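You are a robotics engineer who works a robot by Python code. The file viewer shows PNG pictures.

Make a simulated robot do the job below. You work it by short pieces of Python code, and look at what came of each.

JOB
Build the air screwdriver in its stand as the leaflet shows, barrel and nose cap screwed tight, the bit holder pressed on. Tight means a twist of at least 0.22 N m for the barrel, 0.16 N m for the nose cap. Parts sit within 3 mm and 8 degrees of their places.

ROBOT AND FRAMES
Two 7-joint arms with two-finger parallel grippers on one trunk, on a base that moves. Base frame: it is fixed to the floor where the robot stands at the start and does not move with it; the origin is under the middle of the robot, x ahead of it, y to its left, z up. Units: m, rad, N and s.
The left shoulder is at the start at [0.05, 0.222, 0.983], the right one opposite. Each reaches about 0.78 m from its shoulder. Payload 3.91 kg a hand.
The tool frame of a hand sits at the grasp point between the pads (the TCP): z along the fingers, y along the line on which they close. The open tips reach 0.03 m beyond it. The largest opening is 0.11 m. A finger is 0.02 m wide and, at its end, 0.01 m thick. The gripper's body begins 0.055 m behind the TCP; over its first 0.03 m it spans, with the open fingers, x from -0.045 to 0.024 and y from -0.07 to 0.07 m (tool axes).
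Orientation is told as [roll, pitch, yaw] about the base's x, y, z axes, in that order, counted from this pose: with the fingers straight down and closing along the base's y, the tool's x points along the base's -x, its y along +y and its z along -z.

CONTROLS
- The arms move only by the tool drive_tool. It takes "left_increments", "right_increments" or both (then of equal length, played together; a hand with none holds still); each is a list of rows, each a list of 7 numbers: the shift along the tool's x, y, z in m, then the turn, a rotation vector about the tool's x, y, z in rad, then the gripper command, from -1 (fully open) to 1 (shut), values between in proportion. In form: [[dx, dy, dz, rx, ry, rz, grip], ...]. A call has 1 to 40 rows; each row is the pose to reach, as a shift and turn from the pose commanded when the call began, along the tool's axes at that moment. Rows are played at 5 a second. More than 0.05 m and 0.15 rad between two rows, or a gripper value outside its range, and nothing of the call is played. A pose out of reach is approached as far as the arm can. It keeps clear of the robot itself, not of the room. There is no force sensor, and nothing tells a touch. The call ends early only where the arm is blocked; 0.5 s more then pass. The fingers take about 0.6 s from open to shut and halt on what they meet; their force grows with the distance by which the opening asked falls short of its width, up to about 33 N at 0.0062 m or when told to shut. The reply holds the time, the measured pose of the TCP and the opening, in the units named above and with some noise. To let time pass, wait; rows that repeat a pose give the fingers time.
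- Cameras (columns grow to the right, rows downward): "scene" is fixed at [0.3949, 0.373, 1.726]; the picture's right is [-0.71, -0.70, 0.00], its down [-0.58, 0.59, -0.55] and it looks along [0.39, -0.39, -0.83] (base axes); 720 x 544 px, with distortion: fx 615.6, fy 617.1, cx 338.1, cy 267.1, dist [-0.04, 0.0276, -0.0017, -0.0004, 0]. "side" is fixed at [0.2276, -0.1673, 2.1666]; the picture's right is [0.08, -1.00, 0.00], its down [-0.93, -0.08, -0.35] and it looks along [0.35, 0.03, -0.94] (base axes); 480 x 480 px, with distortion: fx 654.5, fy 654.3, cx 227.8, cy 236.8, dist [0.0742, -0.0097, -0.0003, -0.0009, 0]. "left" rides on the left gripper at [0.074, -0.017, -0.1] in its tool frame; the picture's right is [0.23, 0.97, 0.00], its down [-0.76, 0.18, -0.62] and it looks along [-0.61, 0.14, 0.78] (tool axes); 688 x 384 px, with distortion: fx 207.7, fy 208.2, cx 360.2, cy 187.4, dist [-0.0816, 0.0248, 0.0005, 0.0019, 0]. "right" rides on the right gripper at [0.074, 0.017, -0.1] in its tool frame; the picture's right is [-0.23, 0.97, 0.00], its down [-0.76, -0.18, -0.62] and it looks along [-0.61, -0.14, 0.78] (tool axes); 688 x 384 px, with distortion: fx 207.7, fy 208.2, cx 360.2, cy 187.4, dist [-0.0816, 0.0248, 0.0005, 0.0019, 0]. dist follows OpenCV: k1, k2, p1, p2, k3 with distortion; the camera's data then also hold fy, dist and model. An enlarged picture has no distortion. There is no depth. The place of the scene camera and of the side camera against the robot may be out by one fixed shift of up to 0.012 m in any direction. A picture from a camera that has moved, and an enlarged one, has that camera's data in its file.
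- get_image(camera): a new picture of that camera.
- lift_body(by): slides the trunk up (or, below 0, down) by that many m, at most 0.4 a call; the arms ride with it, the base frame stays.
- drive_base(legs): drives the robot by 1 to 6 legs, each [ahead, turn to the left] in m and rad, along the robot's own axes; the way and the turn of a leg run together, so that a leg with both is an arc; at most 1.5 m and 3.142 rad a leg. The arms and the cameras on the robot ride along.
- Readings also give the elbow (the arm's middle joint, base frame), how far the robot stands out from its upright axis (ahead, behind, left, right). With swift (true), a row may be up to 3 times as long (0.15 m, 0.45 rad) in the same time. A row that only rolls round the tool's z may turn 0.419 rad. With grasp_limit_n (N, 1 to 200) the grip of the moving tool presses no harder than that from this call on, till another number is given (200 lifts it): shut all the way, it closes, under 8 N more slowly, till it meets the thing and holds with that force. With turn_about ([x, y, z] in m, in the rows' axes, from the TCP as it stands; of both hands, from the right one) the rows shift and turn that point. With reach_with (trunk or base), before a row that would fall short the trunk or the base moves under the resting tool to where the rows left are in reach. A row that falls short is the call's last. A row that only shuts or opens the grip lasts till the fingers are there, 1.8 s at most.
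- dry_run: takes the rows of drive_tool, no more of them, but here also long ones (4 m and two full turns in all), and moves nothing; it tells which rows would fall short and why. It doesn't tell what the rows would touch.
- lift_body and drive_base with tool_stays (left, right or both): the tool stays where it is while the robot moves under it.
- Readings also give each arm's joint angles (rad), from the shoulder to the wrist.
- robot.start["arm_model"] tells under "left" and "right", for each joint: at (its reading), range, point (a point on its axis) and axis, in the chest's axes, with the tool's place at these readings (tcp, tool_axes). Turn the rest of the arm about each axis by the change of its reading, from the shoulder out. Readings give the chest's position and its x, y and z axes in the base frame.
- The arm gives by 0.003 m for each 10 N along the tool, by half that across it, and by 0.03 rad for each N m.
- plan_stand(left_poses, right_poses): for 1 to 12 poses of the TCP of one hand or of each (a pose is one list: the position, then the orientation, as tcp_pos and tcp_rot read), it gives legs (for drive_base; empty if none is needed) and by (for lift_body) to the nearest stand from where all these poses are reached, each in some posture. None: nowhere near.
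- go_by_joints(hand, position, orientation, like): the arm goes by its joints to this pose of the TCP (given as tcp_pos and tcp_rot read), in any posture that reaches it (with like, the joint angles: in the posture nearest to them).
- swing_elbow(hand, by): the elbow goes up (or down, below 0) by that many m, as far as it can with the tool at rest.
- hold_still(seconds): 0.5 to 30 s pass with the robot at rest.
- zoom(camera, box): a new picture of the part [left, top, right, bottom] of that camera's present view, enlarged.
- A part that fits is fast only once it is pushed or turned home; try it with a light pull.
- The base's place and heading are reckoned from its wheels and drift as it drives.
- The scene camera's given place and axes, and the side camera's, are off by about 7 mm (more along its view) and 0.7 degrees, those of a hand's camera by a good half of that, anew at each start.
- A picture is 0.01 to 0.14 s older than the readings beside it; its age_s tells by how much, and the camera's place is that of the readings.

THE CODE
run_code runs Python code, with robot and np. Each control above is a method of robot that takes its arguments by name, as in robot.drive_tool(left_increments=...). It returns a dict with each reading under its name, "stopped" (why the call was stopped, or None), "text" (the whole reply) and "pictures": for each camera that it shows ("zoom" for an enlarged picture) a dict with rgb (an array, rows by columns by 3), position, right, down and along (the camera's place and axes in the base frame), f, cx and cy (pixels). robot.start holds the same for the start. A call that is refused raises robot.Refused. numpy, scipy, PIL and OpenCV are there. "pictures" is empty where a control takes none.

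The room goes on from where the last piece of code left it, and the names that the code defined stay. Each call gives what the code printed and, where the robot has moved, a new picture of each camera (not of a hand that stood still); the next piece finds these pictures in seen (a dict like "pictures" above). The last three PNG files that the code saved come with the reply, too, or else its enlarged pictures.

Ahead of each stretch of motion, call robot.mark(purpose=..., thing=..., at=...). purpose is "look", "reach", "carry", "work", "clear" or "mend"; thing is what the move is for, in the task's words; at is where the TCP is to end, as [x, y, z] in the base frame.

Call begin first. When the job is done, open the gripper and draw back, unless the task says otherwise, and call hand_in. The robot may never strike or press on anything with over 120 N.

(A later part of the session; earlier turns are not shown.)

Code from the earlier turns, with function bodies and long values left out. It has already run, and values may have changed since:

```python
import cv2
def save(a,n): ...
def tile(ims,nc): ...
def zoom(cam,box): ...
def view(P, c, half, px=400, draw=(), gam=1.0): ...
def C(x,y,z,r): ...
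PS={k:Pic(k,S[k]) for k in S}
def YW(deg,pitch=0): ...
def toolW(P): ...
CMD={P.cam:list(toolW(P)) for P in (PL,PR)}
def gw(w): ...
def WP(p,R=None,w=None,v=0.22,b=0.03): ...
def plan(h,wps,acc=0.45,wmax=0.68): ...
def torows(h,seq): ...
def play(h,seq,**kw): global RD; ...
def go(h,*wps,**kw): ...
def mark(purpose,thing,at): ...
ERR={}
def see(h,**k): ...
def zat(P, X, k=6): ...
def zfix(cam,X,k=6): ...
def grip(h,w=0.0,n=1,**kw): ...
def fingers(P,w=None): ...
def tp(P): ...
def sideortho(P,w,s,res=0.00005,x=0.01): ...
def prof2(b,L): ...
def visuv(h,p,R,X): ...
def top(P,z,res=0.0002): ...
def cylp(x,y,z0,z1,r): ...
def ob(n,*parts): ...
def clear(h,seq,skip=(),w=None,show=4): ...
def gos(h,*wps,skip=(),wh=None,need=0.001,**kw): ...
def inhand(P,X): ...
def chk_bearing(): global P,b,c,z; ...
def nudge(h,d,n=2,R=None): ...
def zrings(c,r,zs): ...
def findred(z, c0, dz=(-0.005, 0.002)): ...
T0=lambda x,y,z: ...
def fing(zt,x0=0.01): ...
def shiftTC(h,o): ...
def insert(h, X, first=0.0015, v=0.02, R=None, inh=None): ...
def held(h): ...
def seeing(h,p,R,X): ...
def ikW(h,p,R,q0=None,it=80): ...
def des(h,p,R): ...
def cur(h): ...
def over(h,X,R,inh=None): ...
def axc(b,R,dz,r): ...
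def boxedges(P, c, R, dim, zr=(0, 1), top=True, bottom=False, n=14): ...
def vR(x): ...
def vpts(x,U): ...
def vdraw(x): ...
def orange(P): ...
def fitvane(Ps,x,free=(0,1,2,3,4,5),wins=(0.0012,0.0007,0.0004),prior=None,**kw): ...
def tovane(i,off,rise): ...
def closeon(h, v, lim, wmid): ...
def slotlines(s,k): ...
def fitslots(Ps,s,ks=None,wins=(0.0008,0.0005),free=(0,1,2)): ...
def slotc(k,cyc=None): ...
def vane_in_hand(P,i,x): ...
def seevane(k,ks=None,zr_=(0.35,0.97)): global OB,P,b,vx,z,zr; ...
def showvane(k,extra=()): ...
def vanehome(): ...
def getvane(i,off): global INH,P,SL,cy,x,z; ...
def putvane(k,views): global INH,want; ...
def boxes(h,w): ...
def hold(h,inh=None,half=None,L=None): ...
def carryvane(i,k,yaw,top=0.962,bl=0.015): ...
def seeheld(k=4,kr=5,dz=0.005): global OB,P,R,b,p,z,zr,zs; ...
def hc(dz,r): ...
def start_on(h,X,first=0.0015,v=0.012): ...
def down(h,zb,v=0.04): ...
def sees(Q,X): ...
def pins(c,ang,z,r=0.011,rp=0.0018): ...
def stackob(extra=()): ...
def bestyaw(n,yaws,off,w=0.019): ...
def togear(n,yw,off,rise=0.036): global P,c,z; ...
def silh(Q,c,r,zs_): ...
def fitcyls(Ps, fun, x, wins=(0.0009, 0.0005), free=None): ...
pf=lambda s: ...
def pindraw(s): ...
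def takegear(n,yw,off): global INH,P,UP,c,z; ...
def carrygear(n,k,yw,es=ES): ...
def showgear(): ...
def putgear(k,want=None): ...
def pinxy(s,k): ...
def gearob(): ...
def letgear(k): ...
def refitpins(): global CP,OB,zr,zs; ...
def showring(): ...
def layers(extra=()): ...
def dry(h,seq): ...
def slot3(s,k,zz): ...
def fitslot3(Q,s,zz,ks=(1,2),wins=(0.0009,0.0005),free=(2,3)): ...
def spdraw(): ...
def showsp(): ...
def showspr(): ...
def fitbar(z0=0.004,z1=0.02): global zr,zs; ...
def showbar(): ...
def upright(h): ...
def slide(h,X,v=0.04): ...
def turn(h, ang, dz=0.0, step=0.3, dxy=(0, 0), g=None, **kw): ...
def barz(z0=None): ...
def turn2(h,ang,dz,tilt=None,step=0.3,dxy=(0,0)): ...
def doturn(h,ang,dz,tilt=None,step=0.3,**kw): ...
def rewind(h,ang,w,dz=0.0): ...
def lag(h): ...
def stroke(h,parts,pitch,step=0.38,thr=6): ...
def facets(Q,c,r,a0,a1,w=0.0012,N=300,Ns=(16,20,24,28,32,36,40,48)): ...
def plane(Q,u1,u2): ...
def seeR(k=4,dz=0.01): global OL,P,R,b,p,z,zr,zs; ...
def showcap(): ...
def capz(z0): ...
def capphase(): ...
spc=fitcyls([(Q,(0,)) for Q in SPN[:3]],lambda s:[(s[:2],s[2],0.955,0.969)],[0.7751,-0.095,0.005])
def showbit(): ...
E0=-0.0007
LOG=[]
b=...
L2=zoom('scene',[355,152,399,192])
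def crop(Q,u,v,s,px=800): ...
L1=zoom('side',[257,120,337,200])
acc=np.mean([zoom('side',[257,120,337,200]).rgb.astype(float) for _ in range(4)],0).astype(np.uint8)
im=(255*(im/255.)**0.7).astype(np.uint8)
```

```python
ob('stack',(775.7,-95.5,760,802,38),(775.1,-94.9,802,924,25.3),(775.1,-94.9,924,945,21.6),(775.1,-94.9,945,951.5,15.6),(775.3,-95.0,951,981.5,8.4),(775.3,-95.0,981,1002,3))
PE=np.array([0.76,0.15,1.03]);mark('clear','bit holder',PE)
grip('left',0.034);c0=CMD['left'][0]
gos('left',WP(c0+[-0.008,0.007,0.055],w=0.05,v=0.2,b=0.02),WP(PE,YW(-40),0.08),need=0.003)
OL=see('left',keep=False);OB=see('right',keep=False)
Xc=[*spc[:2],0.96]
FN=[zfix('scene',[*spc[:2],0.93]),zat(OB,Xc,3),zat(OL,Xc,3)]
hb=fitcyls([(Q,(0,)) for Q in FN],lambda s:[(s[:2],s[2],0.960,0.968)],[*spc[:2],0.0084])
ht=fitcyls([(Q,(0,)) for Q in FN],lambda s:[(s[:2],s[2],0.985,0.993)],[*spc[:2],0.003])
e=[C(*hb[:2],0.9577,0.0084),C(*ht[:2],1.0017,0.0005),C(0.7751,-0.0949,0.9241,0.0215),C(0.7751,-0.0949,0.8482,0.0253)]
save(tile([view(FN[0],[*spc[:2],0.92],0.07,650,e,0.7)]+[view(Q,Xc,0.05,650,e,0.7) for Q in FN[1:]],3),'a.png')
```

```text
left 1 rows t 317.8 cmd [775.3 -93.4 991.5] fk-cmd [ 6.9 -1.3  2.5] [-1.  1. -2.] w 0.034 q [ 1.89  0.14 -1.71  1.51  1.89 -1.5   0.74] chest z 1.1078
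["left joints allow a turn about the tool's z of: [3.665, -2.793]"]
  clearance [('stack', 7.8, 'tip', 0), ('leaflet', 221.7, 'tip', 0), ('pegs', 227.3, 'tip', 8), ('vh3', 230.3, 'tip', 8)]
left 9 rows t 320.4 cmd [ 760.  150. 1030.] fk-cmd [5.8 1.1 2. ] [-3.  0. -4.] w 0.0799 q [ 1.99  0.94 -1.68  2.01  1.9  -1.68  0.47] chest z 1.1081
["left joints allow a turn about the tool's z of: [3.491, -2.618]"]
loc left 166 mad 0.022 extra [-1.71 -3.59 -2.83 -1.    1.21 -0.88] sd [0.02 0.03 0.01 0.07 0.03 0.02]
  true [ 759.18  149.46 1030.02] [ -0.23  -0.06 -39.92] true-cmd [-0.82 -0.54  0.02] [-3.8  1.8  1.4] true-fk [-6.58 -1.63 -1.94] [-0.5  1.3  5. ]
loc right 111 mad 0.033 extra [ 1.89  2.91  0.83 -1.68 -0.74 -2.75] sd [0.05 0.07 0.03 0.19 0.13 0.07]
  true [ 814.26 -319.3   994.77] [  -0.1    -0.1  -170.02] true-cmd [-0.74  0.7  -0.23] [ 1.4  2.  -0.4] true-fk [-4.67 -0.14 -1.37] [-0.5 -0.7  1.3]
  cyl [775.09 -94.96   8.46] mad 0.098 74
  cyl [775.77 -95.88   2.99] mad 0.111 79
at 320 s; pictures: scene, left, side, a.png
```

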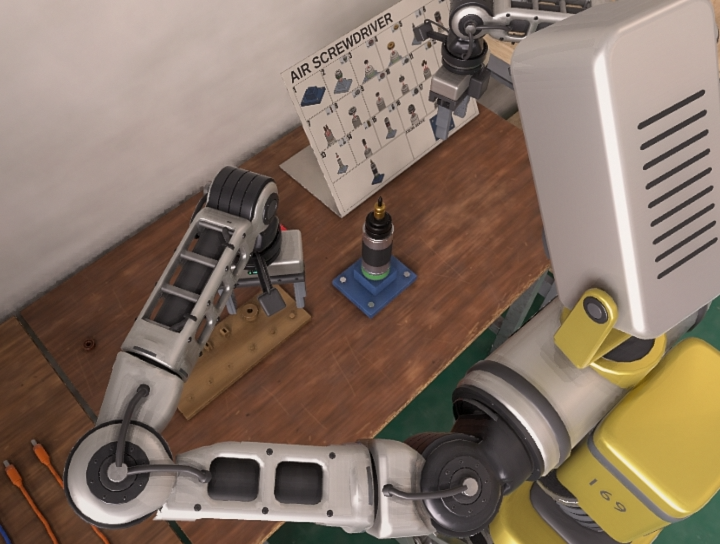

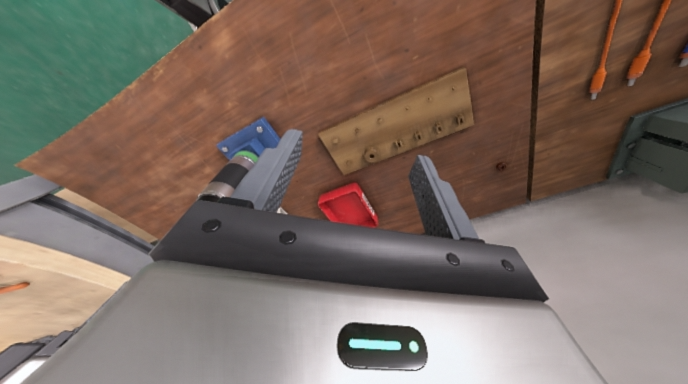

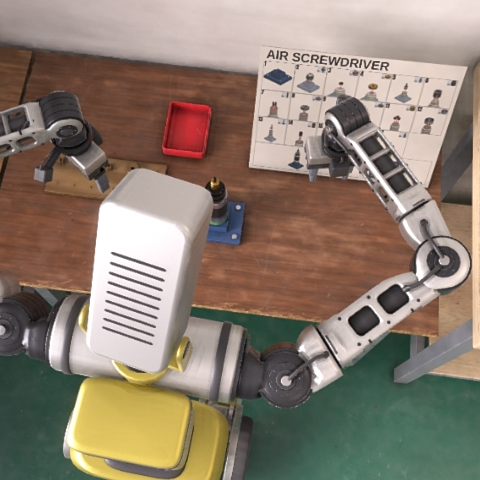

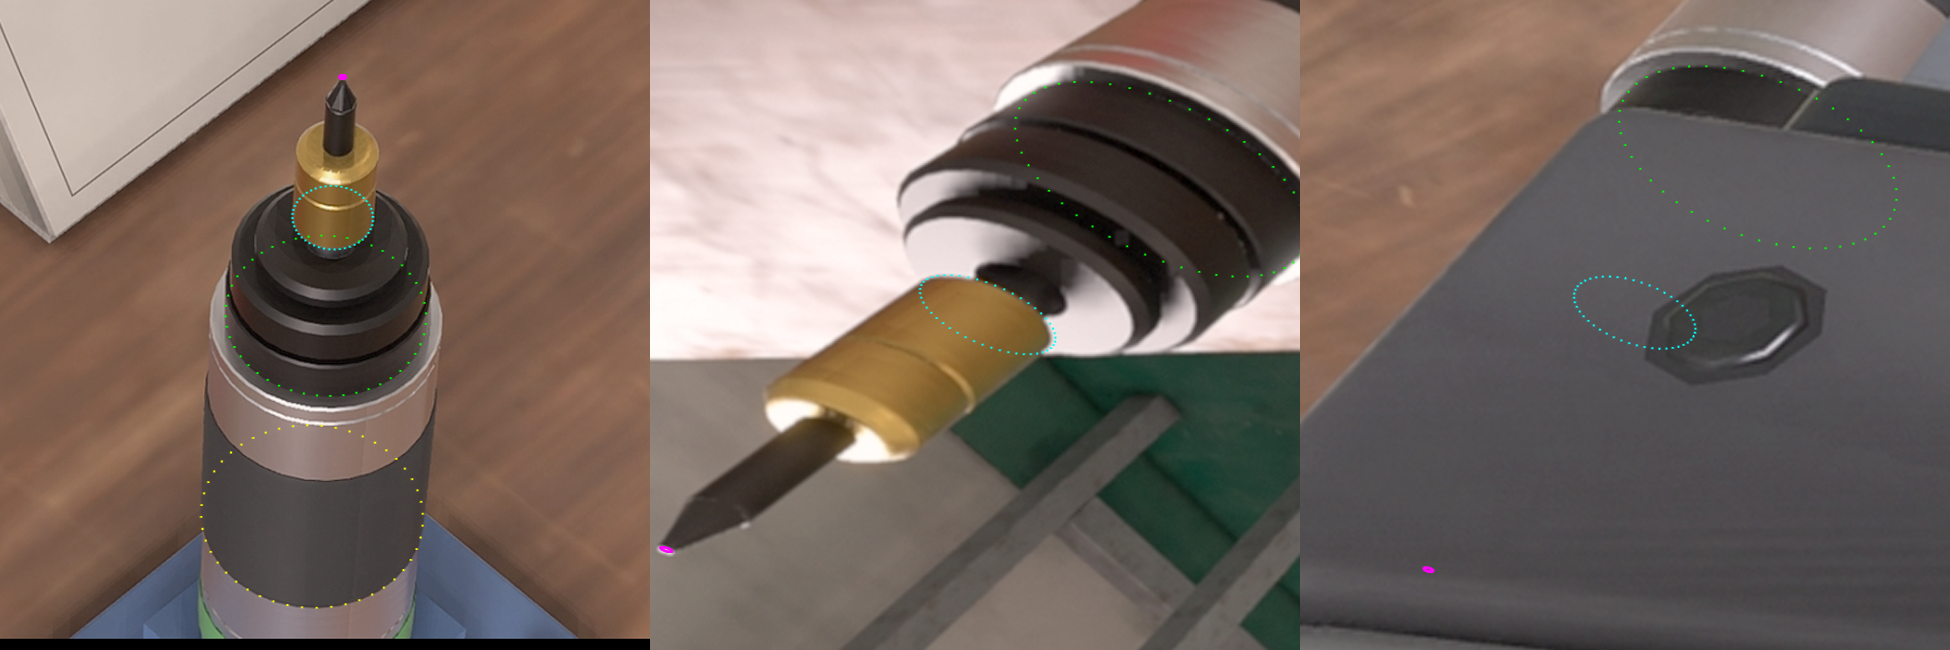

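```python
a0=robot.start['pictures']['scene']['rgb'];a1=robot.get_image(camera='scene')['pictures']['scene']['rgb']
b0_=robot.start['pictures']['side']['rgb'];b1=robot.get_image(camera='side')['pictures']['side']['rgb']
top_=np.hstack([a0,a1]);bot=np.hstack([cv2.resize(b0_,(720,720)),cv2.resize(b1,(720,720))])[:480]
save(np.vstack([top_,bot]),'a.png')
```

```text
at 320 s; pictures: a.png
```

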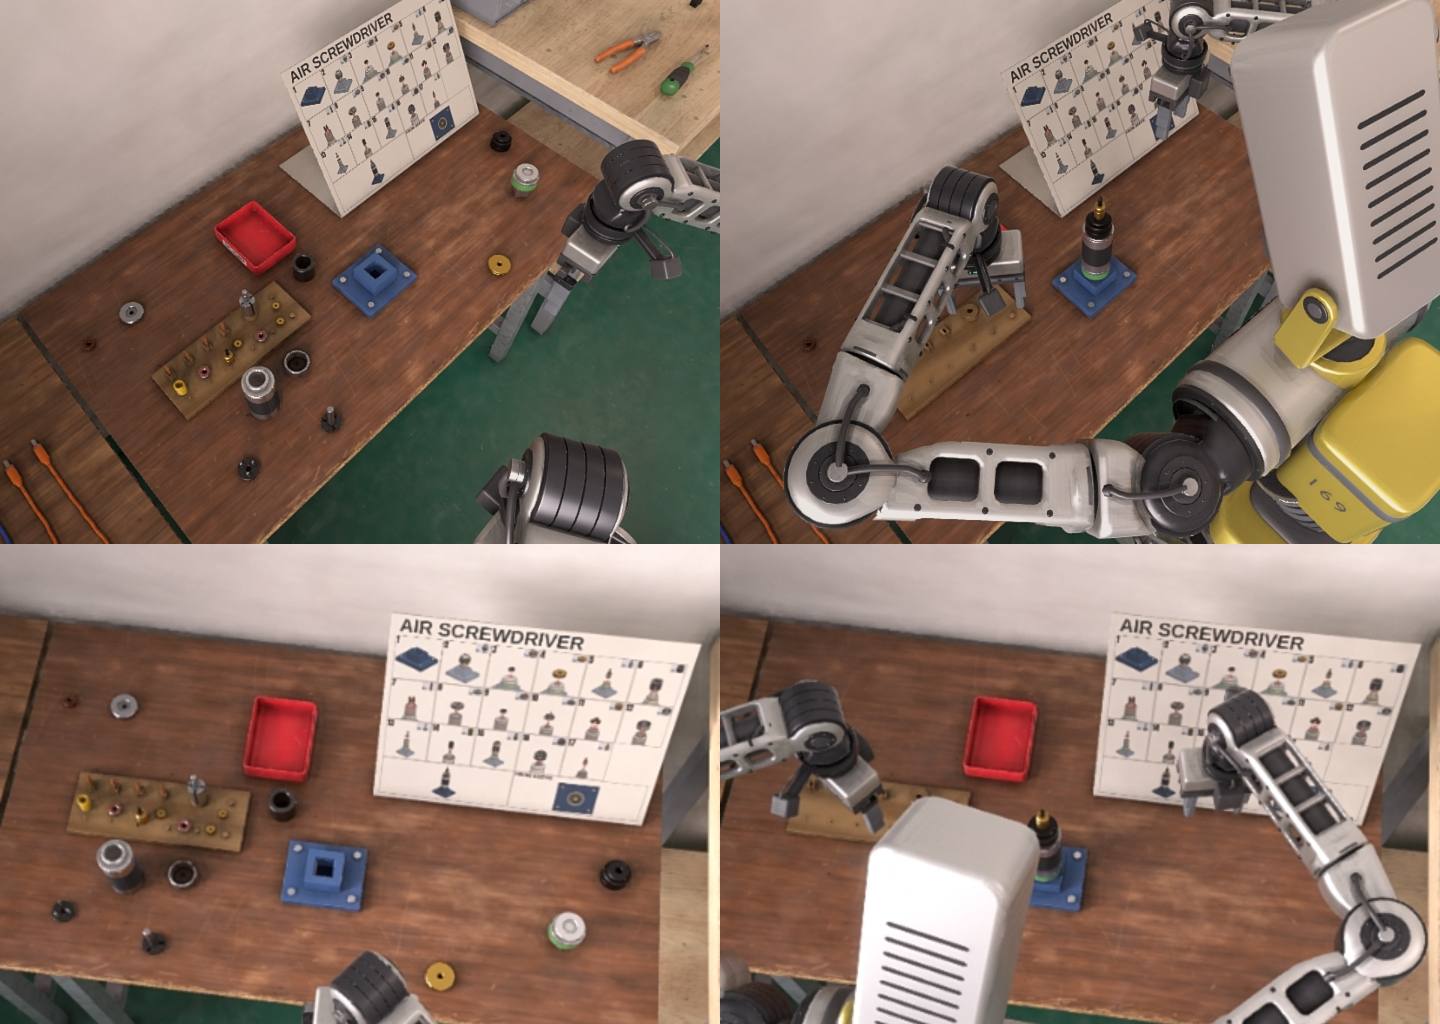

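Request:
hand_in()

```text
Handed in.
```

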